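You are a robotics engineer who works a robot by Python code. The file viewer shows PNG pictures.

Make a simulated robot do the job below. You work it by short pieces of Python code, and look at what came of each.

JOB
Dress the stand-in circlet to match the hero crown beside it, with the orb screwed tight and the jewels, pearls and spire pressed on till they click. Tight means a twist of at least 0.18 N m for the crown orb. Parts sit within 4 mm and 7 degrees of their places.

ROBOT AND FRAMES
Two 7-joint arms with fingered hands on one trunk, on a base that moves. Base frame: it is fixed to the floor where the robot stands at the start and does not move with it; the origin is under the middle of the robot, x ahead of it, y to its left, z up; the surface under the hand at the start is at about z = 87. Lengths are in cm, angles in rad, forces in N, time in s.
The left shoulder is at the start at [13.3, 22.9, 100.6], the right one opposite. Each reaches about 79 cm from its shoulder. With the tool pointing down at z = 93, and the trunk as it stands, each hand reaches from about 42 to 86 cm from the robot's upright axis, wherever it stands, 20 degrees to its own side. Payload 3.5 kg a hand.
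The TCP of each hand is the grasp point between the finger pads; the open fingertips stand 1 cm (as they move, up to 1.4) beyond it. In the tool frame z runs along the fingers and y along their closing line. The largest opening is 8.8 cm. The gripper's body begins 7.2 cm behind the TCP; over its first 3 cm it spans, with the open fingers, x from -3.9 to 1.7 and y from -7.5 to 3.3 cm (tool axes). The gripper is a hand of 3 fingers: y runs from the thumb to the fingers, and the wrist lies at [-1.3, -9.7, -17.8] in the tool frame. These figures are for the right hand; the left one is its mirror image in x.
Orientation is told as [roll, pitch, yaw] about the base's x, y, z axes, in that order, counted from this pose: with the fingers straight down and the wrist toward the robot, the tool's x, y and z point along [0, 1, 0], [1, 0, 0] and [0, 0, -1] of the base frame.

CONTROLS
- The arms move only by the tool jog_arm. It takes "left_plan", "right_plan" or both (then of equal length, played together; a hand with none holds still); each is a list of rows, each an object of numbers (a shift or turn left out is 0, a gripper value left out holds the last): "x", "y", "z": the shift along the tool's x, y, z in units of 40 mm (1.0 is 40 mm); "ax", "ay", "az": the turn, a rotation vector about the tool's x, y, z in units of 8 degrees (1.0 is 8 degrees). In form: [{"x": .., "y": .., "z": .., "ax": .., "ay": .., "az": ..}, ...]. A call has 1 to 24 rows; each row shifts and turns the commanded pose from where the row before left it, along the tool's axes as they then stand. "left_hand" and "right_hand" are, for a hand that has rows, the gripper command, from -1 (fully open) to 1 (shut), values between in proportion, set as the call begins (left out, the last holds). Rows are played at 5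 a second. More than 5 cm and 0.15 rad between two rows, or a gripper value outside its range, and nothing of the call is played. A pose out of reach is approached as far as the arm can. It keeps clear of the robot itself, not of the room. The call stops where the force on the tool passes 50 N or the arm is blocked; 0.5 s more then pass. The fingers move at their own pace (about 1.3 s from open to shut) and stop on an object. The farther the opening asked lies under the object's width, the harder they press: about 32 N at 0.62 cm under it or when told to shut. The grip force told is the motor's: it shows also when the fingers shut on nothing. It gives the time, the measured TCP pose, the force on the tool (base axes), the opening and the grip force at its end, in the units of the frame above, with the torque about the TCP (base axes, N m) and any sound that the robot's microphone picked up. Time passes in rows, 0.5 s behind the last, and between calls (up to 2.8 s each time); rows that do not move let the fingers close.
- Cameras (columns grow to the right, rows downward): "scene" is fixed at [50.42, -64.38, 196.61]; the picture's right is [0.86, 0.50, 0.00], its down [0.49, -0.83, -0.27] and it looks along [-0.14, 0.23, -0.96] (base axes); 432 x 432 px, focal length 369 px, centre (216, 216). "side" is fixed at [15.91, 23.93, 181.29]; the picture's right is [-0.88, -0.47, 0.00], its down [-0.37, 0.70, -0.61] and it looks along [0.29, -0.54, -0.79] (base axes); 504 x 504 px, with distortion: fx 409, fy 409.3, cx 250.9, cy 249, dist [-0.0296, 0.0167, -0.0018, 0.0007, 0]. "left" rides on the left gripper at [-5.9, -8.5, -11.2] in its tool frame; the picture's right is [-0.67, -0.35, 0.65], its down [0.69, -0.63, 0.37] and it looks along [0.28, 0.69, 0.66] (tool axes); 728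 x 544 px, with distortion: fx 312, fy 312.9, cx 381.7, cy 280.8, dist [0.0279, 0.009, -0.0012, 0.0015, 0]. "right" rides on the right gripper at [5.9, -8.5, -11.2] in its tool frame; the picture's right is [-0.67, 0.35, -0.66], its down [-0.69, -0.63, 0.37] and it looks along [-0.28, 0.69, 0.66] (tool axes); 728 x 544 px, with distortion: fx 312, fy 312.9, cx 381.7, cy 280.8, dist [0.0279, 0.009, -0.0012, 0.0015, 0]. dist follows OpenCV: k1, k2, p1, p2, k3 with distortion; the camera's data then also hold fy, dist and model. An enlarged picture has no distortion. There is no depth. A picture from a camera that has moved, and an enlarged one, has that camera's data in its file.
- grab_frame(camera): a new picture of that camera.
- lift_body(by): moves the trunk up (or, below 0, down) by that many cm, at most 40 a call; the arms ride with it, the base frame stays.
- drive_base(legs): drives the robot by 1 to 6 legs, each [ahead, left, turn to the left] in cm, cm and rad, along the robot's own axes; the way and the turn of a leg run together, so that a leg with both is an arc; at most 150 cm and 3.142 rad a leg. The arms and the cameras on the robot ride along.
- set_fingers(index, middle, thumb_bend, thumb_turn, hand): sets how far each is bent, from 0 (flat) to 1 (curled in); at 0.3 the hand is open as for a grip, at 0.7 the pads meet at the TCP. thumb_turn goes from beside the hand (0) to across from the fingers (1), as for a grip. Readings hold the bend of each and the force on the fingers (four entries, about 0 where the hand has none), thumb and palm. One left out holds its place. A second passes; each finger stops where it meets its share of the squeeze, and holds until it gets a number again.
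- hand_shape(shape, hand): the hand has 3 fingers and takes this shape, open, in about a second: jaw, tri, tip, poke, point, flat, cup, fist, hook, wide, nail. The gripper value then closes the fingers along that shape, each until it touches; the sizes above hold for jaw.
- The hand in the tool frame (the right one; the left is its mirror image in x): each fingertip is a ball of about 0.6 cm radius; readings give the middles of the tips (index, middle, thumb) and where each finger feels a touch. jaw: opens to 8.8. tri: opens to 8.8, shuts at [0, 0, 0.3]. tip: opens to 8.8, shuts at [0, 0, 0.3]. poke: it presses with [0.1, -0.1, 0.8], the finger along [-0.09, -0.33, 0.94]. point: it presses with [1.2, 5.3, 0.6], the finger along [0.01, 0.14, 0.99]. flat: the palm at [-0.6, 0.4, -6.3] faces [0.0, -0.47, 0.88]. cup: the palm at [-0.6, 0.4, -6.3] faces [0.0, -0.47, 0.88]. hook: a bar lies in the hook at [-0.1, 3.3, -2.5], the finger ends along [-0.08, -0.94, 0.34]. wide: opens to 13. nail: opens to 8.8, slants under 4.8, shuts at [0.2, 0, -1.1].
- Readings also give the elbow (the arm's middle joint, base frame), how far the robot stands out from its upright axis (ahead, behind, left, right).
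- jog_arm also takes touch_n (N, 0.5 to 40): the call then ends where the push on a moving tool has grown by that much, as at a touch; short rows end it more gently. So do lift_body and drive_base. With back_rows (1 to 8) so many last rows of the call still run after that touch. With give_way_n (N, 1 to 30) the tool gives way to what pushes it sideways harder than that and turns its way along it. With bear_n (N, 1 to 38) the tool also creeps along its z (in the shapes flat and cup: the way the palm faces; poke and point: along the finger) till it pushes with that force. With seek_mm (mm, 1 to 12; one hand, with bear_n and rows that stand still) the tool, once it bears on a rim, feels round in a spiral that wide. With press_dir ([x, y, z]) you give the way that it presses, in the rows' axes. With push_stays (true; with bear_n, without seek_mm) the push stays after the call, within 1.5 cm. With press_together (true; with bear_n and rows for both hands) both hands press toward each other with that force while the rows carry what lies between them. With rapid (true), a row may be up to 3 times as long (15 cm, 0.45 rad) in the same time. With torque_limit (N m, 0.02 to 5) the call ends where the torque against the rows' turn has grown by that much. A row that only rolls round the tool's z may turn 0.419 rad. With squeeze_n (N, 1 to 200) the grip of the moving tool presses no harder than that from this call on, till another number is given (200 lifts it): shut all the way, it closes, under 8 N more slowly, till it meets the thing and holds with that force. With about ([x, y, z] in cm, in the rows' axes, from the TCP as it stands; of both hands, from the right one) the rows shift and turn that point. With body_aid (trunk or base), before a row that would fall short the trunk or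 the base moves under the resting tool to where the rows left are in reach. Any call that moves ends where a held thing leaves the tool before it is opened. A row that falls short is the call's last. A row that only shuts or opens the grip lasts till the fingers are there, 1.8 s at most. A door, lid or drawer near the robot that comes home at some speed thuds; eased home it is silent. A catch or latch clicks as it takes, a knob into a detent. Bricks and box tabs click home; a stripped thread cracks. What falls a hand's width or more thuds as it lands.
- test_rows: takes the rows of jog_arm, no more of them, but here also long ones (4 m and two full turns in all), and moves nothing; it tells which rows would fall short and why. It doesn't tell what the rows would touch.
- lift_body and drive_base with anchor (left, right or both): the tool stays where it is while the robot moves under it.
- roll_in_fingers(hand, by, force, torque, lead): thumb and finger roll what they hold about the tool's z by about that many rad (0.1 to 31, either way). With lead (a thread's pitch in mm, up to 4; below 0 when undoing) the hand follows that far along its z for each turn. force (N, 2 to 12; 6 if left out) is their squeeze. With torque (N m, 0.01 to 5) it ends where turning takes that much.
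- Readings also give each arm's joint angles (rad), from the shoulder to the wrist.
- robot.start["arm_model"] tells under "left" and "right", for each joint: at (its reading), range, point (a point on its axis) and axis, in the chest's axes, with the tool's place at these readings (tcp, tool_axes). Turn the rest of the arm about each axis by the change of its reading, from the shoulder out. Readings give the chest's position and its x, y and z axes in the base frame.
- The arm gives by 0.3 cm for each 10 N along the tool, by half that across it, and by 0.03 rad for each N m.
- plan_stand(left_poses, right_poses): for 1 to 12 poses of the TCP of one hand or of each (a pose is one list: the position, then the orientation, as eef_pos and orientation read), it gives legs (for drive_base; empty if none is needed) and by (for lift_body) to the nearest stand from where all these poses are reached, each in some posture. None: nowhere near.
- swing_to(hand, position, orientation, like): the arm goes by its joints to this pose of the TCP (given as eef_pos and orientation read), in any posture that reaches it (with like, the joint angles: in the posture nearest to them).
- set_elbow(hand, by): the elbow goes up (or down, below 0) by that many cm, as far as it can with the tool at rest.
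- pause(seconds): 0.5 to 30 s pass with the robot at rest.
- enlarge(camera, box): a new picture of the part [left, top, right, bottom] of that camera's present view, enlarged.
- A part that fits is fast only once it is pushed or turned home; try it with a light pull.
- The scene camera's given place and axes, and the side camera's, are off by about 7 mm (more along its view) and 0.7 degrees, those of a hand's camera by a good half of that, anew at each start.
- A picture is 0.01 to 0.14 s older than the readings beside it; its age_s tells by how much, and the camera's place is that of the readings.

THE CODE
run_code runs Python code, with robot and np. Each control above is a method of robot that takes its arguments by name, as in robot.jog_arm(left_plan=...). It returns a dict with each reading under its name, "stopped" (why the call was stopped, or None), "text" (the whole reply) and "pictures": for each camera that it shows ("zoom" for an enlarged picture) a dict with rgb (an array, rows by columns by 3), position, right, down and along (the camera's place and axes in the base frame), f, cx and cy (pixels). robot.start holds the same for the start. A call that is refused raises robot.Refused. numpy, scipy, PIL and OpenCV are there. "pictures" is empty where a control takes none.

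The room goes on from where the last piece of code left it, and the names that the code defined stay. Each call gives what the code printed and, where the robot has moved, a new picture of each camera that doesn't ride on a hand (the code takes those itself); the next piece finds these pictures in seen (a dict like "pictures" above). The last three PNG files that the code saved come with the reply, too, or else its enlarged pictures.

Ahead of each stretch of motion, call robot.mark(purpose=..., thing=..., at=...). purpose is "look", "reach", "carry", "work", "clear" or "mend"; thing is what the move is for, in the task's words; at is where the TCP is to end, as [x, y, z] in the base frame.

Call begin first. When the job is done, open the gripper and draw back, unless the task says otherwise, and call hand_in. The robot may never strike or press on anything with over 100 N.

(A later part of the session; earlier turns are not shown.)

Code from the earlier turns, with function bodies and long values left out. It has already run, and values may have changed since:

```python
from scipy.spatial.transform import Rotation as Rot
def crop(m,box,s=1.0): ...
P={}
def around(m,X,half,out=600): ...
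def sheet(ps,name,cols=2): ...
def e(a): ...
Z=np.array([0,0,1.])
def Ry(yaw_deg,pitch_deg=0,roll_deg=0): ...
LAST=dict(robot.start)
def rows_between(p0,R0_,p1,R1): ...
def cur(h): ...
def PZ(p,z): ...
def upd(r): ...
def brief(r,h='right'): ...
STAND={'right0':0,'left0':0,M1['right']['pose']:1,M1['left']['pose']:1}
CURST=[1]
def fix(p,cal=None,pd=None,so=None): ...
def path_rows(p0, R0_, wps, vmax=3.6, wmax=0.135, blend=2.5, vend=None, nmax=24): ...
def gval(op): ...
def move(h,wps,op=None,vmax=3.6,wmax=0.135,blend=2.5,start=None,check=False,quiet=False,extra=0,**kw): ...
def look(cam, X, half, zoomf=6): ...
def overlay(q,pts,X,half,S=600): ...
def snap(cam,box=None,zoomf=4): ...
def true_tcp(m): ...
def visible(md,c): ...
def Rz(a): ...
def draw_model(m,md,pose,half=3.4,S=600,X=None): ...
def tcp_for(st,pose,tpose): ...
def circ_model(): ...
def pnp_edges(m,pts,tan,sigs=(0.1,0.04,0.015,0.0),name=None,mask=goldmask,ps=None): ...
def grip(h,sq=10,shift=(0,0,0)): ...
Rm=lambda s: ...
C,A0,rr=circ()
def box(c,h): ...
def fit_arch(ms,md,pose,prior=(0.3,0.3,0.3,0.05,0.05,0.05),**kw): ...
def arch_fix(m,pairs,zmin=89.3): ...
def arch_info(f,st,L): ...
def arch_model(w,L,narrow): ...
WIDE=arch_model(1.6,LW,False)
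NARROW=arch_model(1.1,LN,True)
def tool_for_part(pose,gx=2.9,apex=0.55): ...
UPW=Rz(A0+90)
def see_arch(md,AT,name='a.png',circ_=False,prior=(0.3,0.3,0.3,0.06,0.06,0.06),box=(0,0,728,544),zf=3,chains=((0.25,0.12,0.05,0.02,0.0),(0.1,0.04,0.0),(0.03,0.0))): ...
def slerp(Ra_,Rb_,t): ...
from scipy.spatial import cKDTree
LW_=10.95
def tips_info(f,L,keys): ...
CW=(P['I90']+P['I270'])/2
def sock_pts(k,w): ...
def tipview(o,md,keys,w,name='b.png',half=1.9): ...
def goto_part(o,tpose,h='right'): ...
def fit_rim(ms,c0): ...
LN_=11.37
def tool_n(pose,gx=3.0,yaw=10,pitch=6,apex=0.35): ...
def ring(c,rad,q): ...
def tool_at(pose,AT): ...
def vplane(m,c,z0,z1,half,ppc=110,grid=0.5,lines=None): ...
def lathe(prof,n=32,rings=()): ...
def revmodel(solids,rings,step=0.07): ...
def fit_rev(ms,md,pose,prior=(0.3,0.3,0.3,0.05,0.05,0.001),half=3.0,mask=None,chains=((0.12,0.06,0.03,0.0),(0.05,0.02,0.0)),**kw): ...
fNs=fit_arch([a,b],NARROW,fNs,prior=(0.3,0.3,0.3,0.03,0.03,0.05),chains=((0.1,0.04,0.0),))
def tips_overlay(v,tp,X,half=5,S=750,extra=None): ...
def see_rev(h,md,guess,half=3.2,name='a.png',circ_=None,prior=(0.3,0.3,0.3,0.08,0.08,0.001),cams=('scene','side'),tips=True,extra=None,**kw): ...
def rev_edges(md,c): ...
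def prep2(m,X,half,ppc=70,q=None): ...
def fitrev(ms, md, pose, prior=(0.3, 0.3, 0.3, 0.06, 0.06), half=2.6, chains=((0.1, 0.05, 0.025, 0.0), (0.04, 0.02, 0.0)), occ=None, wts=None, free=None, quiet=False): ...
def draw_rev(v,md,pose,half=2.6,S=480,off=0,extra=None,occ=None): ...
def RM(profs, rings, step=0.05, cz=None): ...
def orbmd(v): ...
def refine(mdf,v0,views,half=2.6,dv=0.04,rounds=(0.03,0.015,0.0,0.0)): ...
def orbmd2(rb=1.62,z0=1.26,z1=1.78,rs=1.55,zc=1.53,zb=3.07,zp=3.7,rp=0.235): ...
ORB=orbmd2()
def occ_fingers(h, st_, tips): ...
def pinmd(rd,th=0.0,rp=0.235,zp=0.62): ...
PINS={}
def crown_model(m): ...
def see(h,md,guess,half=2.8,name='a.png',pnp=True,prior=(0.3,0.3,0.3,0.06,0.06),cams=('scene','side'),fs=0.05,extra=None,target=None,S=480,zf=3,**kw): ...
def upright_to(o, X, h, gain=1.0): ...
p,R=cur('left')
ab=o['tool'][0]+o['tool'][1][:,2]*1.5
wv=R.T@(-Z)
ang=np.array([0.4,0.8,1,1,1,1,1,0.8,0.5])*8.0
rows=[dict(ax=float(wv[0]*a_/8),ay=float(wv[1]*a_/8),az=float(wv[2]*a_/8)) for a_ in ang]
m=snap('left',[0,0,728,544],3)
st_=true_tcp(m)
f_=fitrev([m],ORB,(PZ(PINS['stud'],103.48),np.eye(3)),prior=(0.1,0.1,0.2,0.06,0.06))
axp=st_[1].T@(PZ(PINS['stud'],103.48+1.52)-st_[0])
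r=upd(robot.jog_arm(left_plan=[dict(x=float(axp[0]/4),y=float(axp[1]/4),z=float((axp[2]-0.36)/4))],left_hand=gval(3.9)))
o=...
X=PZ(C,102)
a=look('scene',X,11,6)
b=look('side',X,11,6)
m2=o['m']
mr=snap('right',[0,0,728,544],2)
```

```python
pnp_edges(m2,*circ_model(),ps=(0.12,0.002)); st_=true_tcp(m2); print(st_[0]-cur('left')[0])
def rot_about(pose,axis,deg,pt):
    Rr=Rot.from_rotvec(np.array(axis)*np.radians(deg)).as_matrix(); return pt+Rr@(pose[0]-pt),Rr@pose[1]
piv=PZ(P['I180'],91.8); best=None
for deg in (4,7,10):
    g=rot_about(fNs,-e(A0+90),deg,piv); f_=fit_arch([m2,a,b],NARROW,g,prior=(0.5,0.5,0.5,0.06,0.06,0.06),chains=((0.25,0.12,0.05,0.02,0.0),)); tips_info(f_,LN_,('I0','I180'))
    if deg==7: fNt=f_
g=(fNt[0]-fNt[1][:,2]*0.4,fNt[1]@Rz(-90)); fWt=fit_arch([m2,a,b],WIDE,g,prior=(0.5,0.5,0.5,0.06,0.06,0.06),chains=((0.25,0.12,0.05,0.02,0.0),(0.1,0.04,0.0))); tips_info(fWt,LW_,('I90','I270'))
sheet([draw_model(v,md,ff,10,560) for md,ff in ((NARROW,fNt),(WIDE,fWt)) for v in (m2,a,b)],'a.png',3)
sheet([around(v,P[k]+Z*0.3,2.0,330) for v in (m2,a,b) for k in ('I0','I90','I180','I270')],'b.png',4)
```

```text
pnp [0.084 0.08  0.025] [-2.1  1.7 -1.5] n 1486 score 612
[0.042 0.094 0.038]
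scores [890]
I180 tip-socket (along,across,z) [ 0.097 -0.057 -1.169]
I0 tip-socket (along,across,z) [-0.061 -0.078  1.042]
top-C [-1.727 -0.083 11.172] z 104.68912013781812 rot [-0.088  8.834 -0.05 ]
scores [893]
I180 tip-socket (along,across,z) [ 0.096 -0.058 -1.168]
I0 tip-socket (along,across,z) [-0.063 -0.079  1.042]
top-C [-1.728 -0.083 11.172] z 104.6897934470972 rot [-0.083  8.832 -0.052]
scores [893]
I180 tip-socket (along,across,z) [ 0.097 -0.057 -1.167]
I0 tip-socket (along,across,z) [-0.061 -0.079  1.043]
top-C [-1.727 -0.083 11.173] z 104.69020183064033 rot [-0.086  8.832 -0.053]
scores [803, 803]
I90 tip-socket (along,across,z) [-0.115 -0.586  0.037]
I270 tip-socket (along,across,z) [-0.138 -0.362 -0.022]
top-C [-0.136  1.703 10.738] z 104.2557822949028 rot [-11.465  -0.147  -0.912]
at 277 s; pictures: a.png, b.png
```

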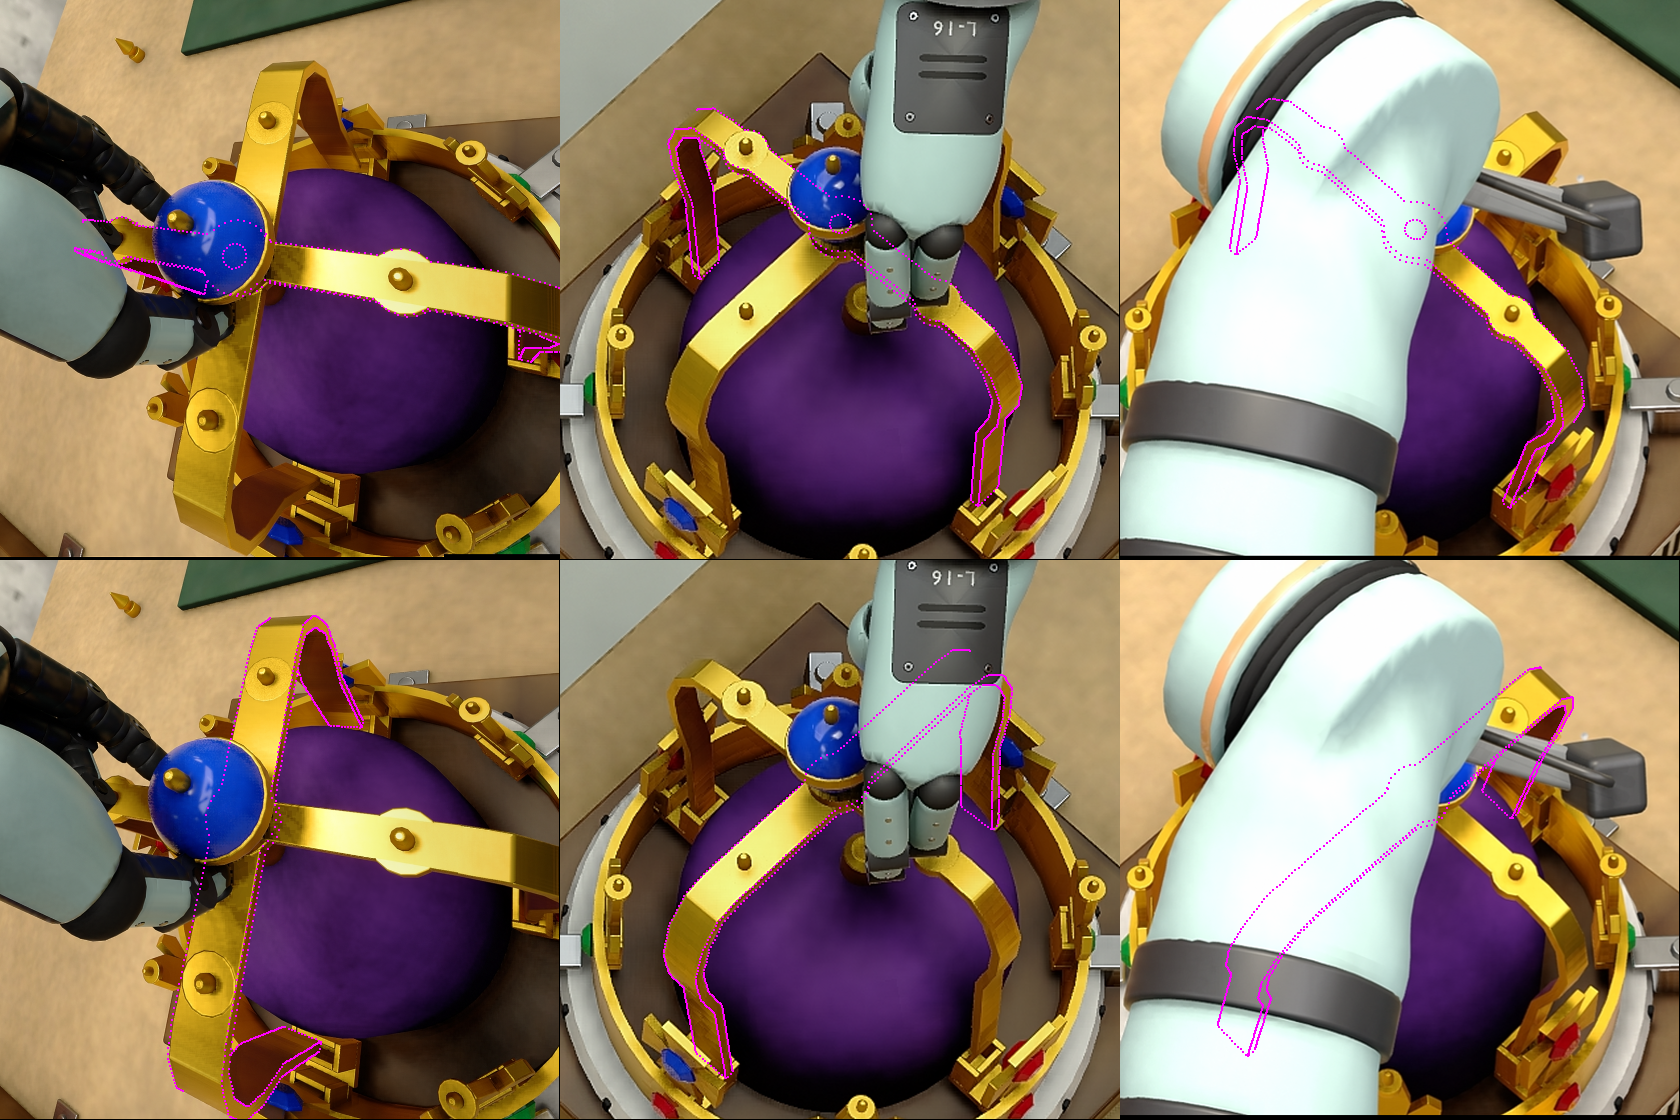

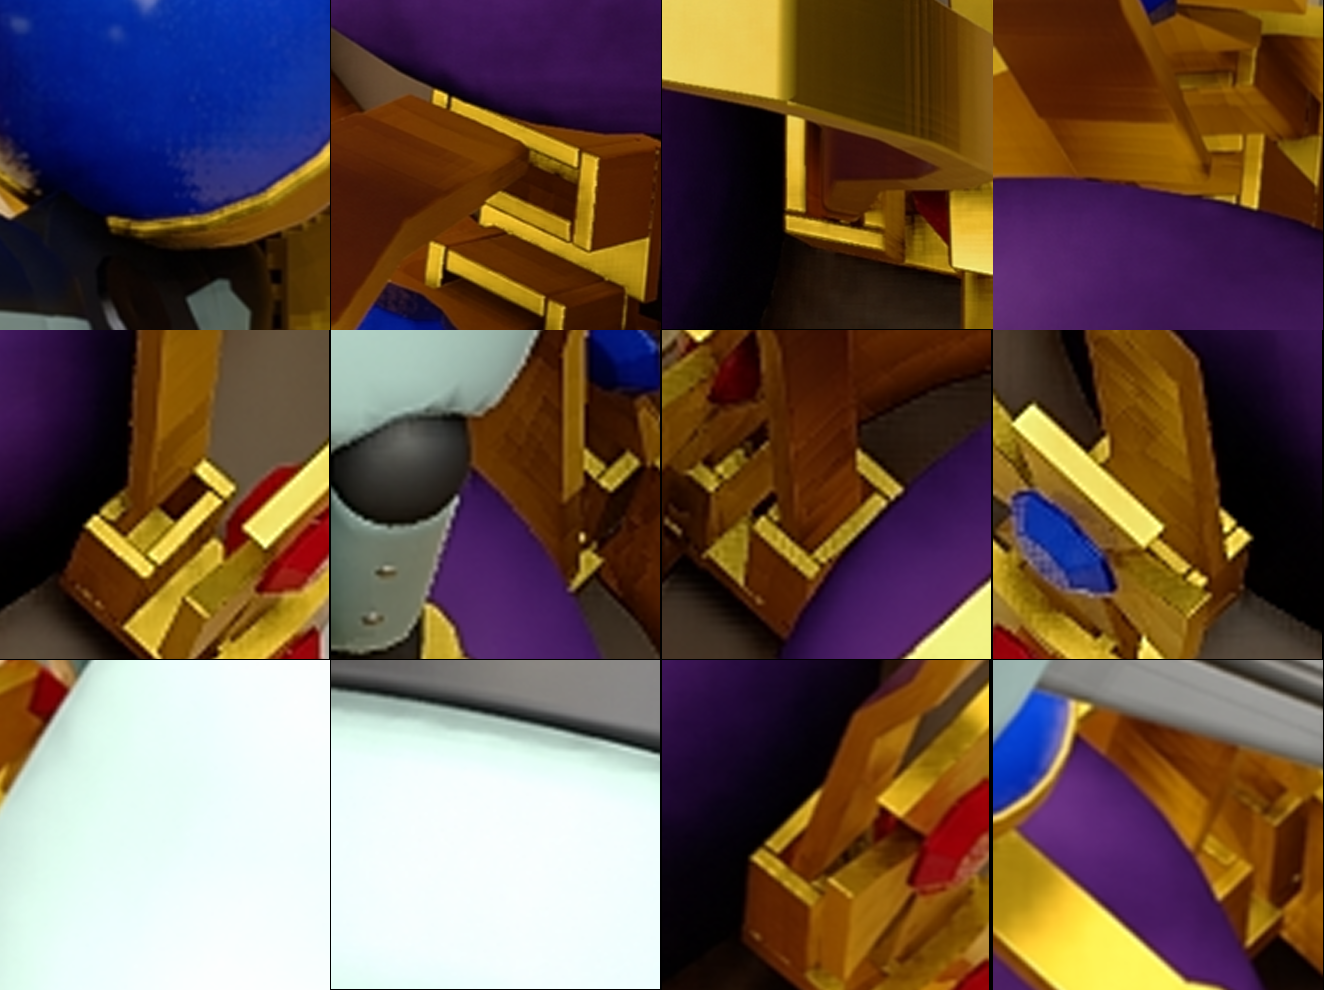

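```python
oc=occ_fingers('left',st_,LAST['left_fingertips'])
g=(fWt[0]+fWt[1][:,2]*0.72,fWt[1])
fOt=fitrev([m2,a],ORB,g,prior=(0.3,0.3,0.3,0.08,0.08),free=[(0,0.04)]); print('orb in wide arch',fWt[1].T@(fOt[0]-fWt[0]),np.degrees(fWt[1].T@fOt[1][:,2])[:2],'world',fOt[0],np.degrees(Rz(A0).T@fOt[1][:,2]))
print('narrow in wide',fWt[1].T@(fNt[0]-fWt[0]))
bc=fOt[0]+fOt[1][:,2]*1.52; print('band centre in tool',st_[1].T@(bc-st_[0]),'pin top',st_[1].T@(fOt[0]+fOt[1][:,2]*3.7-st_[0]))
sheet([draw_rev(v,ORB,fOt,3.5,600) for v in (m2,a)],'a.png',2)
def align(ax): 
    w=np.cross(Z,ax); return Rot.from_rotvec(w/np.linalg.norm(w)*np.arcsin(np.linalg.norm(w))).as_matrix()
Rg=align(fOt[1][:,2])@Ry(A0); pg=bc-Rg@np.array([0,0,0.36])
p,R=cur('left'); dp=p-st_[0]
wps=[(p+Z*1.0+R@np.array([0.25,-0.15,0]),R),(p+Z*2.6+R@np.array([0.0,-0.3,0]),R),(pg+dp+fOt[1][:,2]*0.9,slerp(R,Rg,0.6)),(pg+dp,Rg)]
rows,poses=path_rows(p,R,wps,1.0,0.12,0.8)
arch_pts=np.vstack([WIDE['pts']@fWt[1].T+fWt[0],NARROW['pts']@fNt[1].T+fNt[0]]+[[f_[0]+f_[1]@np.array([s*4.5,0,0.6])] for f_ in (fWt,fNt) for s in (1,-1)]); Ta=cKDTree(arch_pts)
for i,(pp,RR) in enumerate(poses):
    y=min(3.2+0.25*i,3.7); tp=np.array([[0,y,0.36],[0,-y,0.31]])@RR.T+pp-dp
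    print(i,'tips-orb',(np.linalg.norm(tp-bc,axis=1)-2.22).round(2),'tips-arch',(Ta.query(tp)[0]-0.6).round(2),'pin top in tool',(RR.T@(fOt[0]+fOt[1][:,2]*3.7-pp+dp)).round(1))
print(robot.test_rows(left_plan=rows)['text'])
```

```text
scores [1039, 1041] [[0.04, -0.03, 0.0]]
orb in wide arch [0.002 0.001 0.744] [ 0.011 -0.049] world [ 38.503 -21.572 104.985] [-11.341  -0.044  56.162]
narrow in wide [ 0.054 -0.06   0.43 ]
band centre in tool [-1.778 -1.324 -1.036] pin top [-2.118 -1.617 -3.169]
0 tips-orb [2.74 0.63] tips-arch [0.59 0.76] pin top in tool [-2.2 -1.6 -2.8]
1 tips-orb [2.82 0.79] tips-arch [0.81 1.45] pin top in tool [-2.3 -1.5 -2.1]
2 tips-orb [2.95 1.03] tips-arch [1.55 2.14] pin top in tool [-2.2 -1.4 -1.2]
3 tips-orb [2.86 1.07] tips-arch [2.01 2.77] pin top in tool [-1.9 -1.3 -0.7]
4 tips-orb [2.6  0.99] tips-arch [2.04 3.01] pin top in tool [-1.3 -1.1 -0.7]
5 tips-orb [2.28 1.06] tips-arch [1.98 2.78] pin top in tool [-0.8 -0.9 -0.8]
6 tips-orb [1.93 1.29] tips-arch [1.97 2.53] pin top in tool [-0.4 -0.5 -0.9]
7 tips-orb [1.6  1.56] tips-arch [1.94 2.06] pin top in tool [-0.1 -0.2 -1. ]
8 tips-orb [1.48 1.59] tips-arch [1.68 1.56] pin top in tool [-0.  -0.1 -1.2]
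9 tips-orb [1.48 1.51] tips-arch [1.34 1.08] pin top in tool [-0.  -0.  -1.5]
10 tips-orb [1.48 1.49] tips-arch [1.16 0.81] pin top in tool [-0.  -0.  -1.7]
11 tips-orb [1.48 1.48] tips-arch [1.09 0.69] pin top in tool [-0.  -0.  -1.8]
every row is in reach
left fingertips at the last pose, as now bent (base frame): [[40.4, -22.0, 106.9], [37.2, -20.4, 110.7], [35.9, -20.8, 105.9]]
at 277 s; pictures: scene, side, a.png
```

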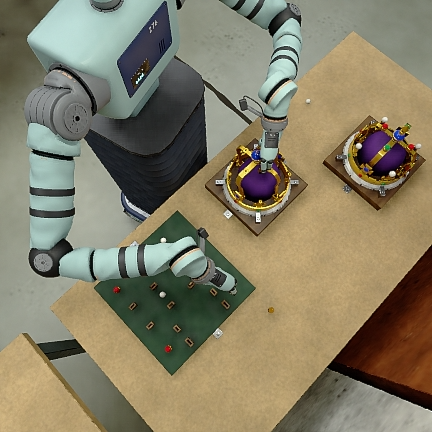

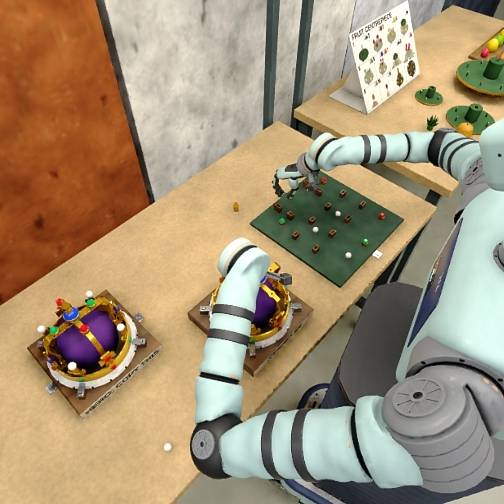

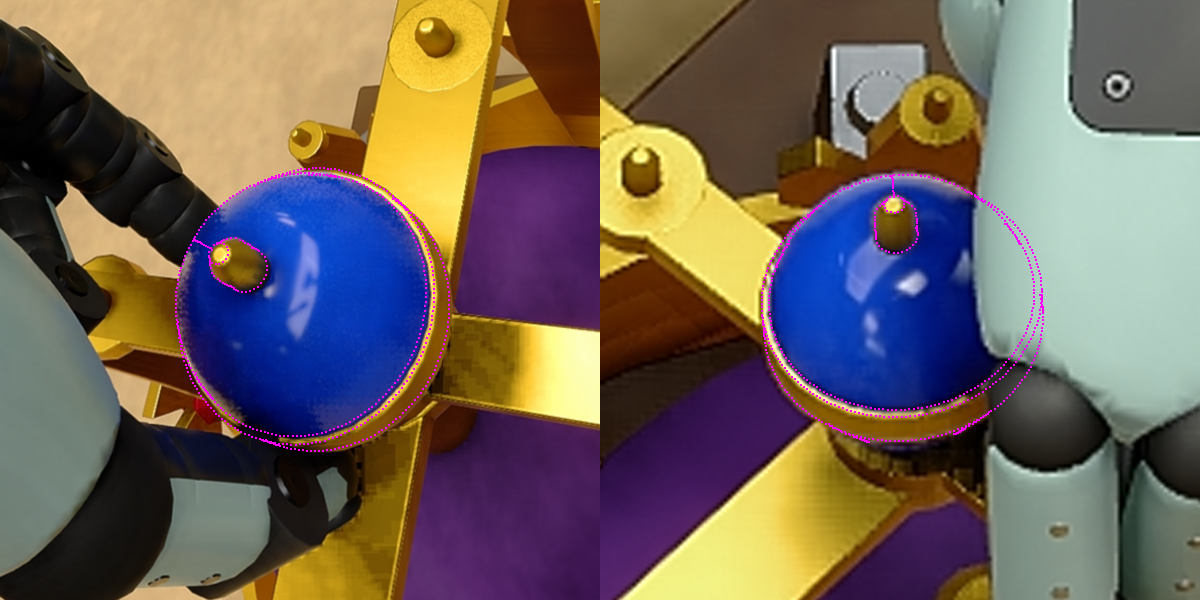

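```python
robot.mark(purpose='mend',thing='arches',at=[float(x) for x in pg+dp])
r=upd(robot.jog_arm(left_plan=rows,left_hand=gval(5.3),touch_n=5)); brief(r,'left'); print(r['left_fingertips'],r['left_finger forces'])
def see_set(fN_,fW_,fO_,name='a.png',prior=(0.3,0.3,0.3,0.05,0.05,0.04),h='left'):
    m=snap(h,[0,0,728,544],3); STAND.setdefault(m['pose'],CURST[0]); pnp_edges(m,*circ_model(),ps=(0.12,0.002)); st_=true_tcp(m)
    X=PZ(C,100.5); a=look('scene',X,11.5,6); b=look('side',X,11.5,6); ch_=((0.2,0.1,0.04,0.0),(0.06,0.02,0.0))
    fN_=fit_arch([m,a,b],NARROW,fN_,prior=prior,chains=ch_); tips_info(fN_,LN_,('I0','I180'))
    fW_=fit_arch([m,a,b],WIDE,fW_,prior=prior,chains=ch_); tips_info(fW_,LW_,('I90','I270'))
    oc=occ_fingers(h,st_,LAST[h+'_fingertips'])
    fO_=fitrev([m,a,b],ORB,(fW_[0]+fW_[1][:,2]*fO_,fW_[1]),prior=(0.1,0.1,0.3,0.02,0.02),free=[(0,0.04)],occ=oc); of=fitrev.offs
    st_=(st_[0]+of[0],st_[1])
    print('orb in wide',fW_[1].T@(fO_[0]-fW_[0]),'band centre in tool',st_[1].T@(fO_[0]+fO_[1][:,2]*1.52-st_[0]),'axis in tool deg',np.degrees(st_[1].T@fW_[1][:,2])[:2],'st-cur',st_[0]-cur(h)[0])
    ims=[]
    for v in (m,a,b):
        q=fix(v); pts=[md['pts'][visible(md,f_[1].T@(q['position']-f_[0]))][::2]@f_[1].T+f_[0] for md,f_ in((NARROW,fN_),(WIDE,fW_))]
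        ims.append(overlay(q,np.vstack(pts),PZ(C,99.5),10.5,560)[0])
    ims+=[draw_rev(v,ORB,fO_,3.6,560,off=o_,occ=oc) for v,o_ in zip((m,a,b),of)]
    sheet(ims,name,3); return dict(m=m,a=a,b=b,st=st_,N=fN_,W=fW_,O=fO_)
s=see_set(fNt,fWt,0.74)
```

```text
t 280.1 stopped: None | pos [38.11, -21.57, 106.77] rpy [  0.   -11.17 -14.73] F [0.0, 0.0, -0.3] T [0.0, -0.01, -0.02] open 5.28 grip 0.0
    left joints allow a turn about the tool's z of : [5.585, -0.698]
[[-0.02, 3.27, 0.41], [0.69, -0.26, -3.97], [-0.02, -3.22, 0.29]] [0.1, 0.0, 0.0, 0.0, 0.0, 0.1]
pnp [-0.123  0.072  0.025] [-1.5 -2.9 -2.7] n 1467 score 591
scores [1118, 1119]
I180 tip-socket (along,across,z) [ 0.079 -0.028 -1.169]
I0 tip-socket (along,across,z) [-0.079 -0.056  1.04 ]
top-C [-1.744 -0.076 11.17 ] z 104.68781861613992 rot [-0.182  8.829 -0.071]
scores [1032, 1032]
I90 tip-socket (along,across,z) [-0.123 -0.591  0.006]
I270 tip-socket (along,across,z) [-0.145 -0.369 -0.047]
top-C [-0.139  1.715 10.707] z 104.22398689486884 rot [-11.568  -0.122  -0.904]
scores [1496, 1496] [[0.13, 0.01, -0.07]]
orb in wide [ 0.03  -0.022  0.727] band centre in tool [0.047 0.053 0.365] axis in tool deg [-0.149 -0.106] st-cur [-0.028  0.079  0.005]
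at 280 s; pictures: scene, side, a.png
```

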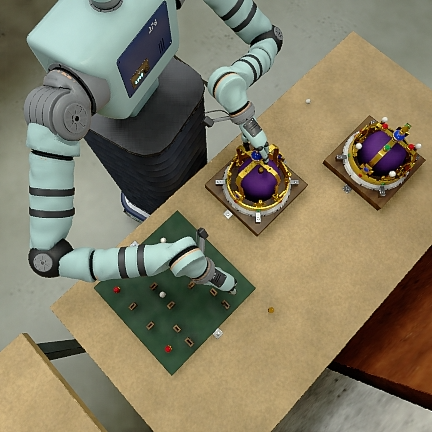

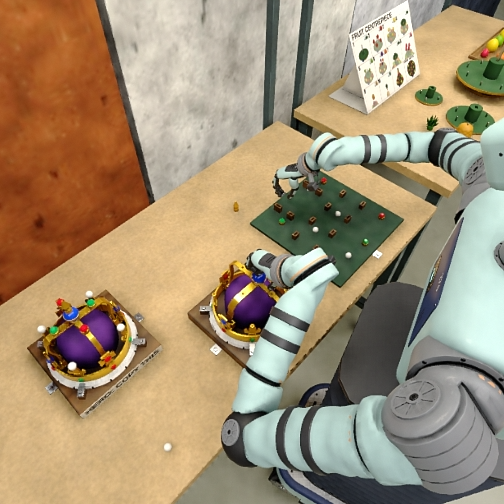

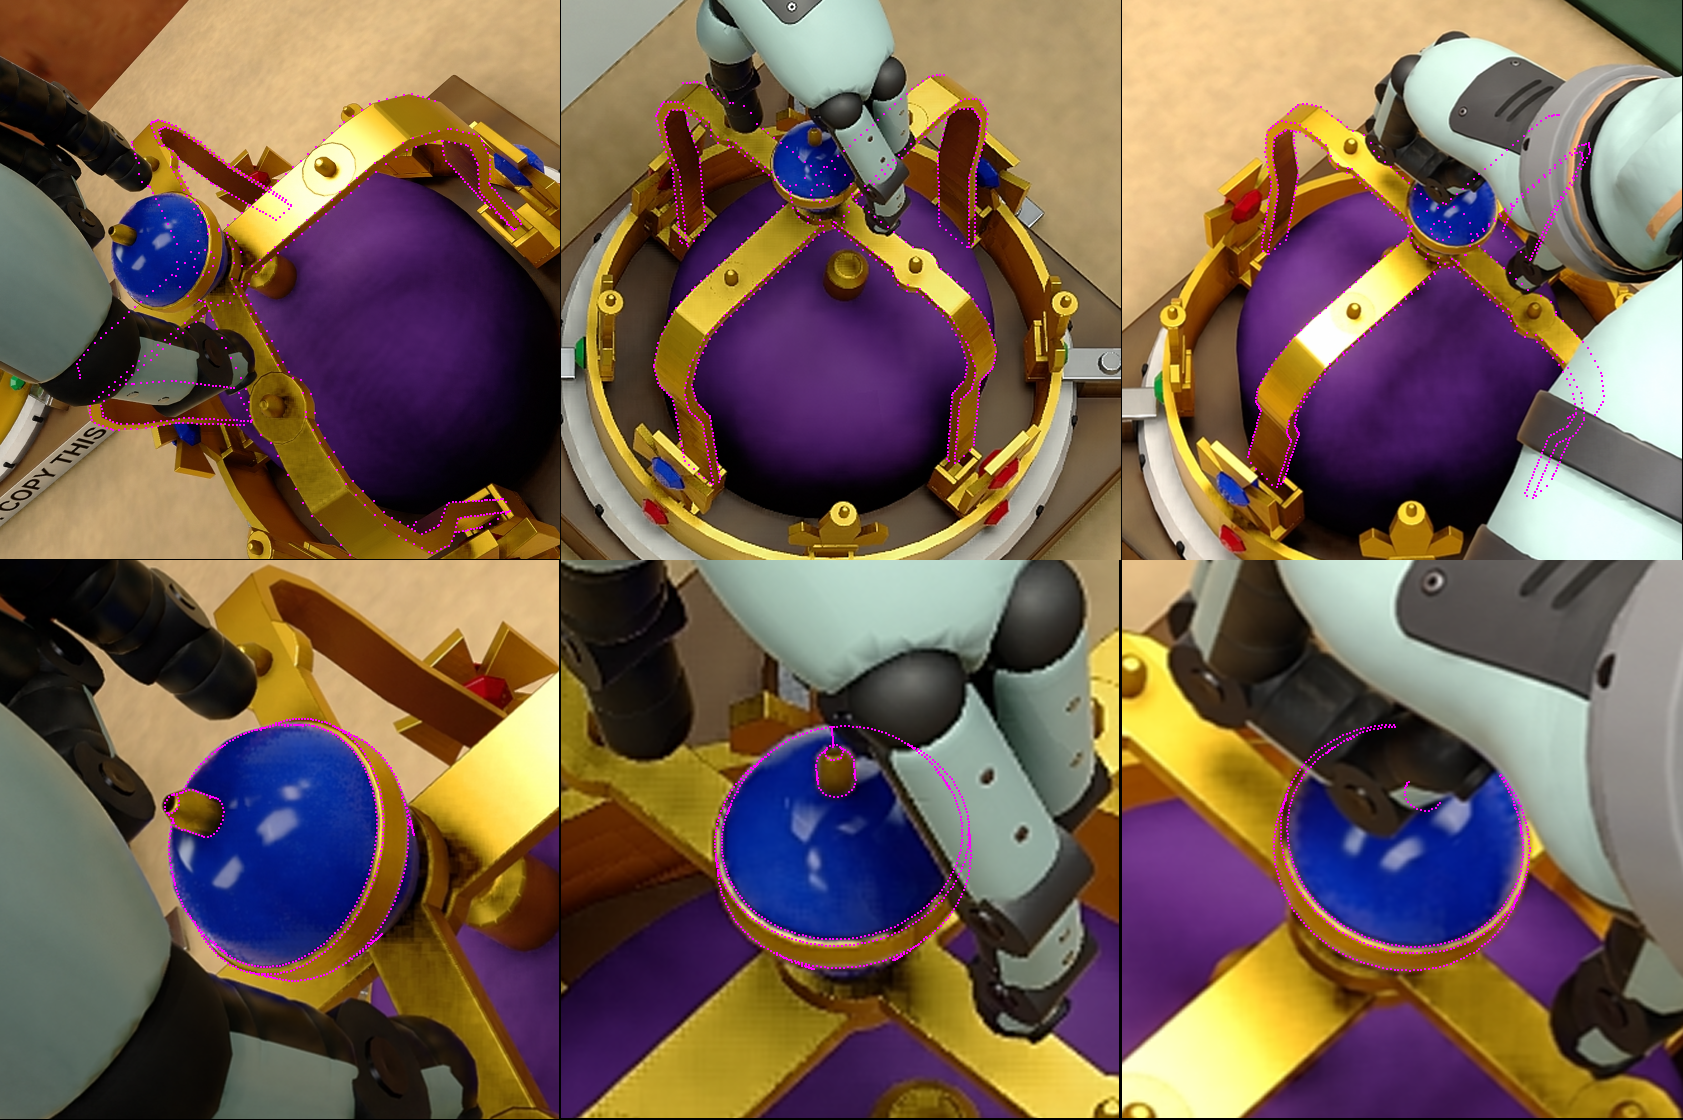

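```python
r=grip('left',sq=24)
def move_set(s,Wt,h='left'):
    p,R=cur(h); g=tcp_for(s['st'],s['W'],Wt); return g[0]+(p-s['st'][0]),(g[1]@s['st'][1].T)@R
def wide_at(tilt,zt,across=0.0,along=-0.05):
    Rr=Rot.from_rotvec(-e(A0+90)*np.radians(tilt)).as_matrix()@UPW
    tip=PZ(CW,C[2]+zt)+along*e(A0+90)+across*e(A0+180); return tip+Rr[:,2]*LW_,Rr
p,R=cur('left'); g=move_set(s,wide_at(8.0,0.3,0.0)); print(g[0]-p)
r=move('left',[(p+Z*0.3,R),g],vmax=0.25,wmax=0.02,blend=0.1,extra=2); print(r['left_finger forces'],r['left_fingertips'])
s=see_set(rot_about((s['N'][0]+Z*0.3,s['N'][1]),e(A0+90),0.8,piv),wide_at(8.5,0.3),0.74,prior=(0.3,0.3,0.3,0.06,0.06,0.04))
```

```text
grip: F [0.44, -0.17, 0.42] [1.6, 0.0, 1.9] open 2.3 grip 23.8 ff [23.5, 0.0, 0.0, 0.0, 21.4, 0.0] touch [[-0.13, 1.48, 0.39], None, [0.06, -1.61, 0.3]] tips [[-0.11, 1.76, 0.31], [0.71, -0.26, -4.32], [0.04, -1.83, 0.23]] None
[ 0.363 -0.002  0.467]
t 283.9 stopped: None | pos [38.55, -21.35, 107.05] rpy [ -0.34  -7.96 -13.87] F [0.7, -0.2, -3.5] T [0.0, 0.0, 0.0] open 2.27 grip 24.6
    left_mean force : [-0.09, -0.22, -3.31]
    left_touch : [[-0.12, 1.53, 0.42], None, [0.02, -1.61, 0.32]]
    right_mean force : [0.19, 0.07, 0.48]
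    left joints allow a turn about the tool's z of : [5.585, -0.524]
   rows 9 err [ 0.047  0.222 -0.227] deg [-0.22 -0.14 -0.03] q [0.742, 0.354, -0.908, 2.183, 0.97, -2.215, 1.81] tips [[-0.15, 1.72, 0.28], [0.69, -0.17, -5.02], [0.04, -1.83, 0.23]]
[22.4, 0.0, 0.0, 0.1, 22.1, 0.0] [[-0.15, 1.72, 0.28], [0.69, -0.17, -5.02], [0.04, -1.83, 0.23]]
pnp [-0.014 -0.031  0.149] [-0.3  2.3 -2.2] n 1506 score 617
scores [1139, 1138]
I180 tip-socket (along,across,z) [ 0.05  -0.046 -0.939]
I0 tip-socket (along,across,z) [-0.09  -0.106  1.148]
top-C [-1.667  0.021 11.354] z 104.87131101300935 rot [ 0.468  8.337 -0.246]
scores [1059, 1059]
I90 tip-socket (along,across,z) [-0.069 -0.106  0.115]
I270 tip-socket (along,across,z) [-0.089  0.244  0.18 ]
top-C [ 0.007  1.581 10.992] z 104.5096176415802 rot [-7.948  0.355 -1.374]
scores [1111, 1110] [[0.02, 0.03, -0.07]]
orb in wide [ 0.051 -0.     0.671] band centre in tool [-0.002 -0.07   0.487] axis in tool deg [ 0.276 -0.021] st-cur [-0.034 -0.018  0.12 ]
at 284 s; pictures: scene, side, a.png
```

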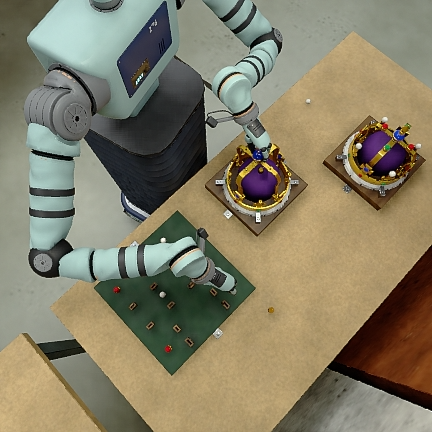

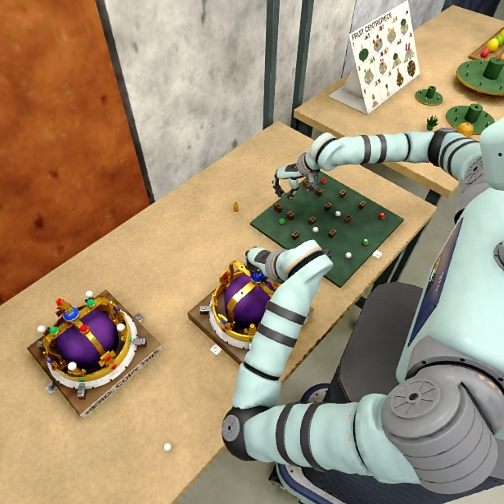

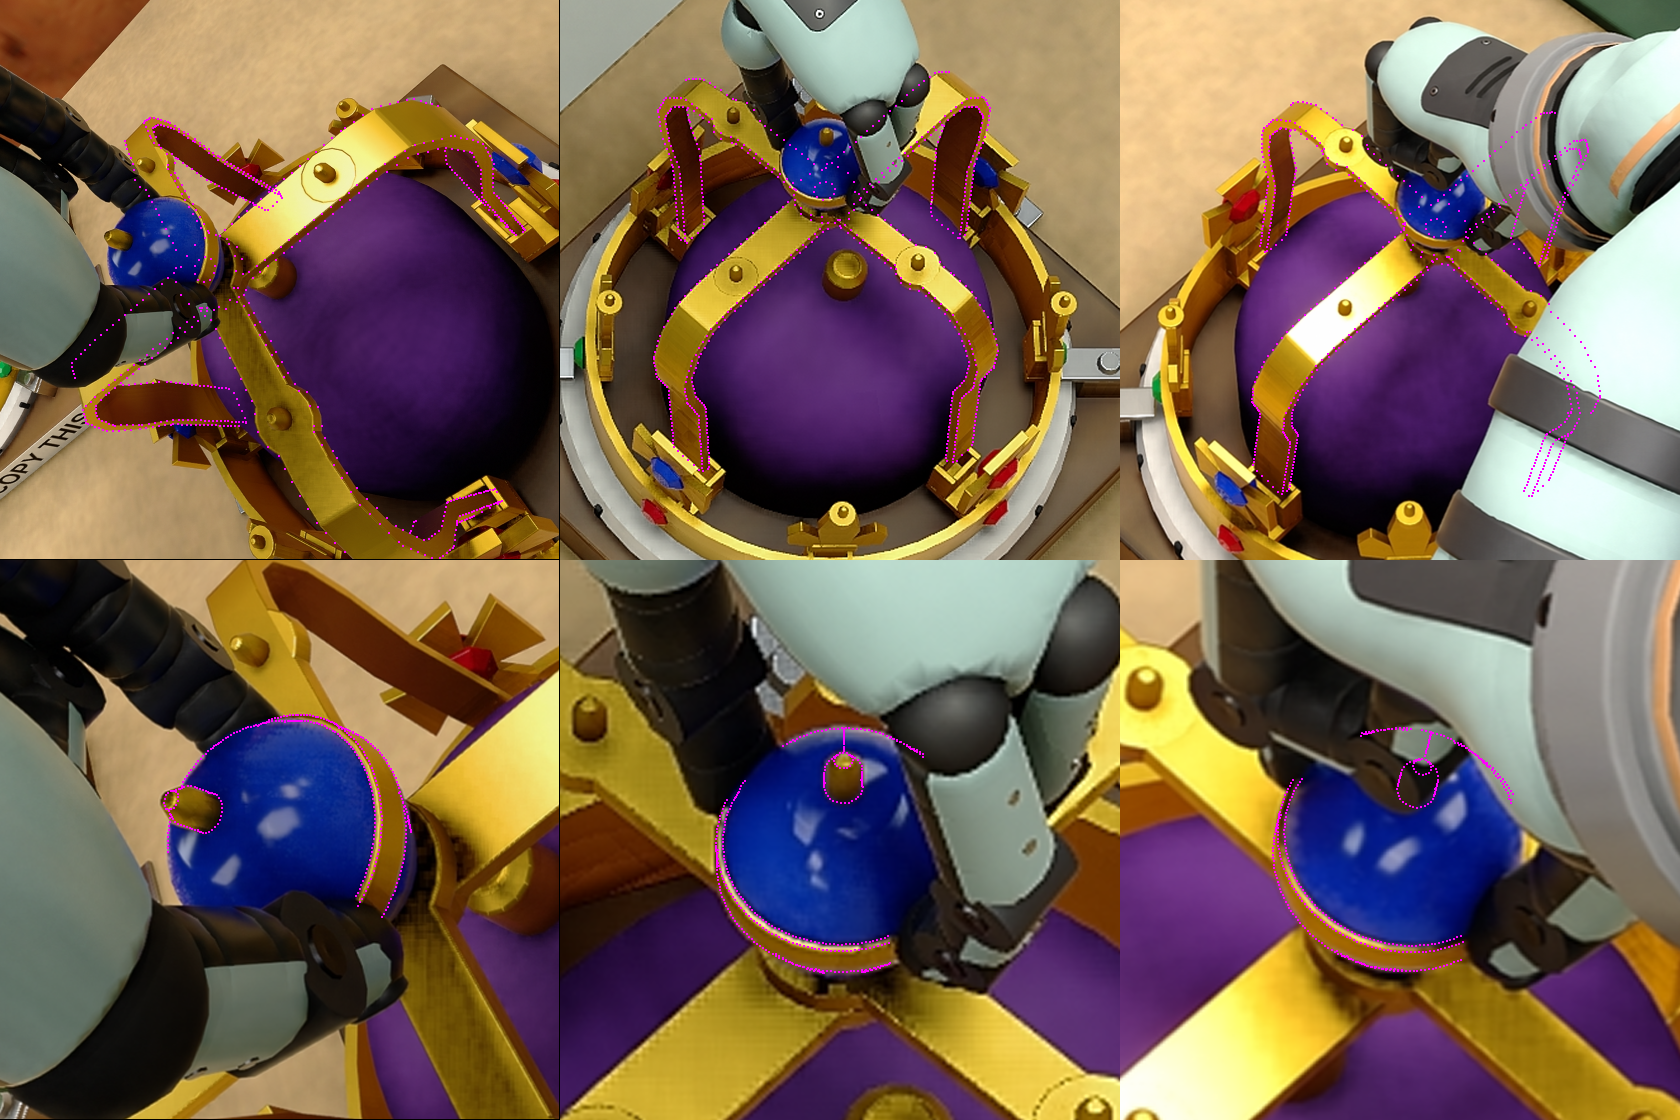

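```python
p,R=cur('left'); g=move_set(s,wide_at(7.9,0.2,0.0)); print(g[0]-p,np.degrees(Rot.from_matrix(g[1]@R.T).as_rotvec()))
r=move('left',[g],vmax=0.25,wmax=0.02); print(r['left_finger forces'],r['left_fingertips'])
s=see_set(s['N'],s['W'],0.72,prior=(0.2,0.2,0.2,0.03,0.03,0.04))
```

```text
[ 0.056 -0.094  0.054] [ 0.263 -0.019  1.394]
t 284.5 stopped: None | pos [38.57, -21.35, 107.0] rpy [ -0.06  -7.85 -12.61] F [0.6, 0.4, -3.3] T [-0.01, 0.0, -0.02] open 2.27 grip 23.4
    left_touch : [[-0.07, 1.57, 0.42], None, [-0.02, -1.56, 0.33]]
    left joints allow a turn about the tool's z of : [5.585, -0.524]
   rows 2 err [-0.036  0.094 -0.104] deg [ 0.04  0.07 -0.09] q [0.737, 0.34, -0.906, 2.178, 0.972, -2.248, 1.836] tips [[-0.15, 1.72, 0.28], [0.69, -0.17, -5.02], [0.04, -1.83, 0.23]]
[22.1, 0.0, 0.1, 0.0, 22.2, 0.0] [[-0.15, 1.72, 0.28], [0.69, -0.17, -5.02], [0.04, -1.83, 0.23]]
pnp [-0.002  0.003  0.115] [-0.3  2.3 -1.4] n 1510 score 643
scores [1147, 1147]
I180 tip-socket (along,across,z) [ 0.064 -0.043 -1.003]
I0 tip-socket (along,across,z) [-0.08   0.141  1.101]
top-C [-1.669  0.033 11.297] z 104.81402187736816 rot [-0.029  8.405  0.762]
scores [1058, 1058]
I90 tip-socket (along,across,z) [0.026 0.09  0.072]
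I270 tip-socket (along,across,z) [0.002 0.177 0.061]
top-C [ 0.015  1.578 10.921] z 104.4382124667355 rot [-7.581 -0.024 -0.351]
scores [1157, 1157] [[0.01, 0.03, -0.05]]
orb in wide [ 0.051 -0.02   0.674] band centre in tool [ 0.003 -0.053  0.506] axis in tool deg [0.108 0.232] st-cur [-0.049 -0.029  0.121]
at 285 s; pictures: scene, side, a.png
```

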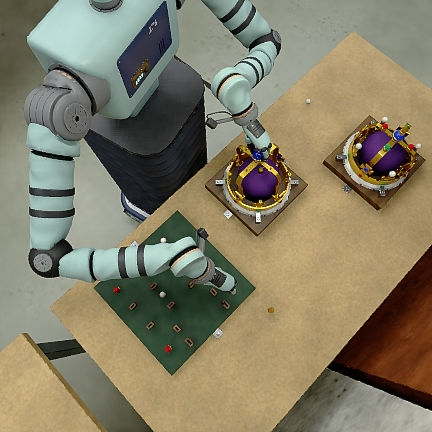

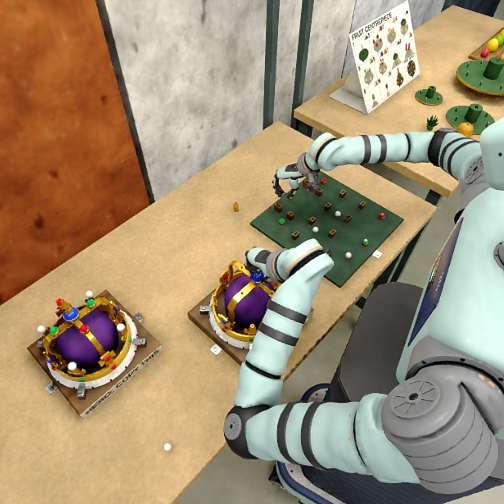

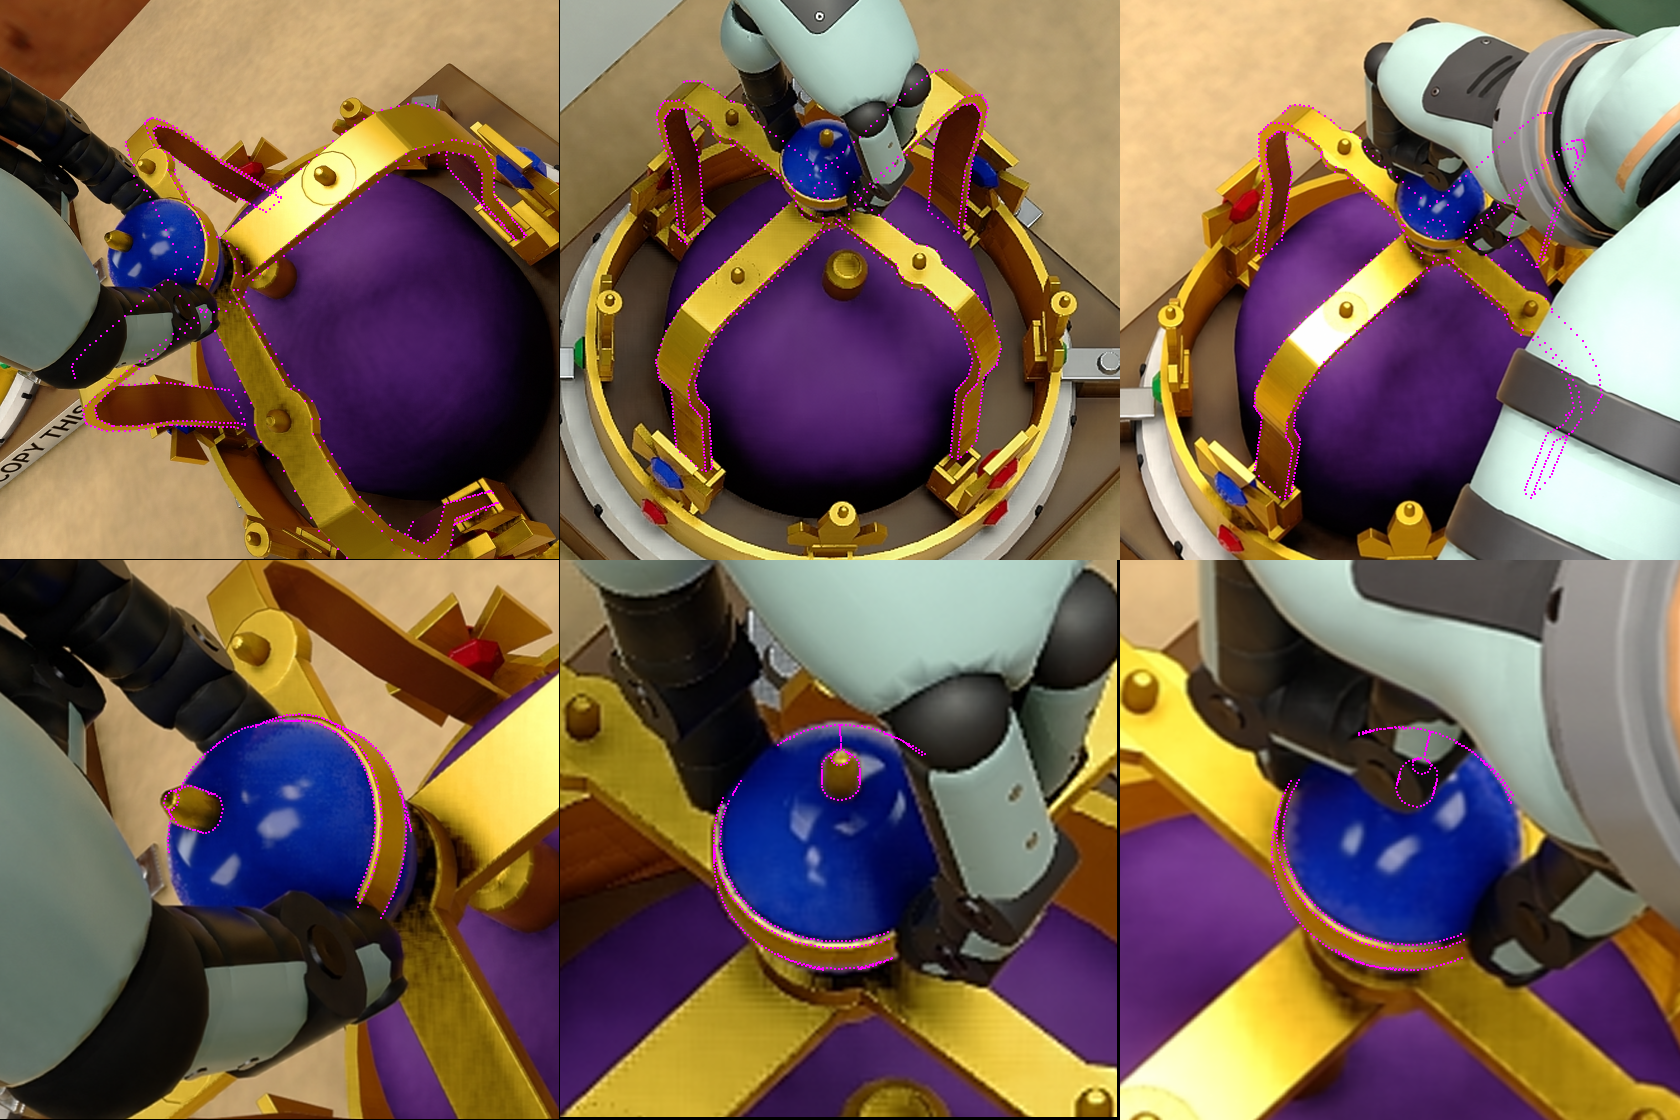

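```python
p,R=cur('left')
def keep_yaw(s,W,yaw): return W[0],Rot.from_rotvec(W[1][:,2]*np.radians(yaw)).as_matrix()@W[1]
g1=move_set(s,keep_yaw(s,wide_at(7.5,0.12,-0.03,-0.03),-0.15)); g2=move_set(s,keep_yaw(s,wide_at(5.8,-0.4,-0.02,-0.03),-0.15)); print(g1[0]-p,g2[0]-p)
rows=[rows_between(p,R,*g1),{'x':0.0}]+path_rows(*g1,[g2],0.2,0.012)[0]
r=upd(robot.jog_arm(left_plan=rows+[{'x':0.0}]*2,touch_n=3)); brief(r,'left')
Wg=wide_at(6.2,-0.2); s=see_set((Wg[0]+Wg[1][:,2]*0.4,Wg[1]@Rz(90)),Wg,0.72,prior=(0.3,0.3,0.3,0.04,0.04,0.04))
```

```text
[ 0.165 -0.089  0.056] [ 0.545 -0.189 -0.419]
t 286.3 stopped: stopped in row 6 (left hand): the force on the tool changed by as much as was asked; the commanded pose now lies on the row's line, as far along as the tool got | pos [38.88, -21.61, 107.14] rpy [  0.29  -6.99 -12.38] F [0.3, 0.6, 2.7] T [-0.01, 0.0, 0.0] open 2.11 grip 23.7
    left_touch : [[-0.03, 1.52, 0.43], None, [-0.05, -1.59, 0.19]]
    left joints allow a turn about the tool's z of : [5.585, -0.524]
    stopped in row 6 (left hand) : the force on the tool changed by as much as was asked; the commanded pose now lies on the row's line, as far along as the tool got
pnp [-0.106 -0.037  0.001] [-2.4  1.5 -1.4] n 1485 score 612
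scores [1119, 1120]
I180 tip-socket (along,across,z) [ 0.06  -0.013 -0.797]
I0 tip-socket (along,across,z) [-0.039  0.385  0.946]
top-C [-1.36  -0.006 11.36 ] z 104.87735618727213 rot [-0.873  6.944  1.665]
scores [1039, 1039]
I90 tip-socket (along,across,z) [0.152 0.516 0.182]
I270 tip-socket (along,across,z) [ 0.17  -0.571  0.05 ]
top-C [-0.036  1.257 10.989] z 104.50622503240673 rot [-6.776 -0.782  4.291]
scores [1184, 1184] [[0.02, 0.01, -0.04]]
orb in wide [ 0.026 -0.044  0.677] band centre in tool [ 0.011 -0.065  0.508] axis in tool deg [-0.574  0.26 ] st-cur [-0.018  0.013  0.062]
at 286 s; pictures: scene, side, a.png
```

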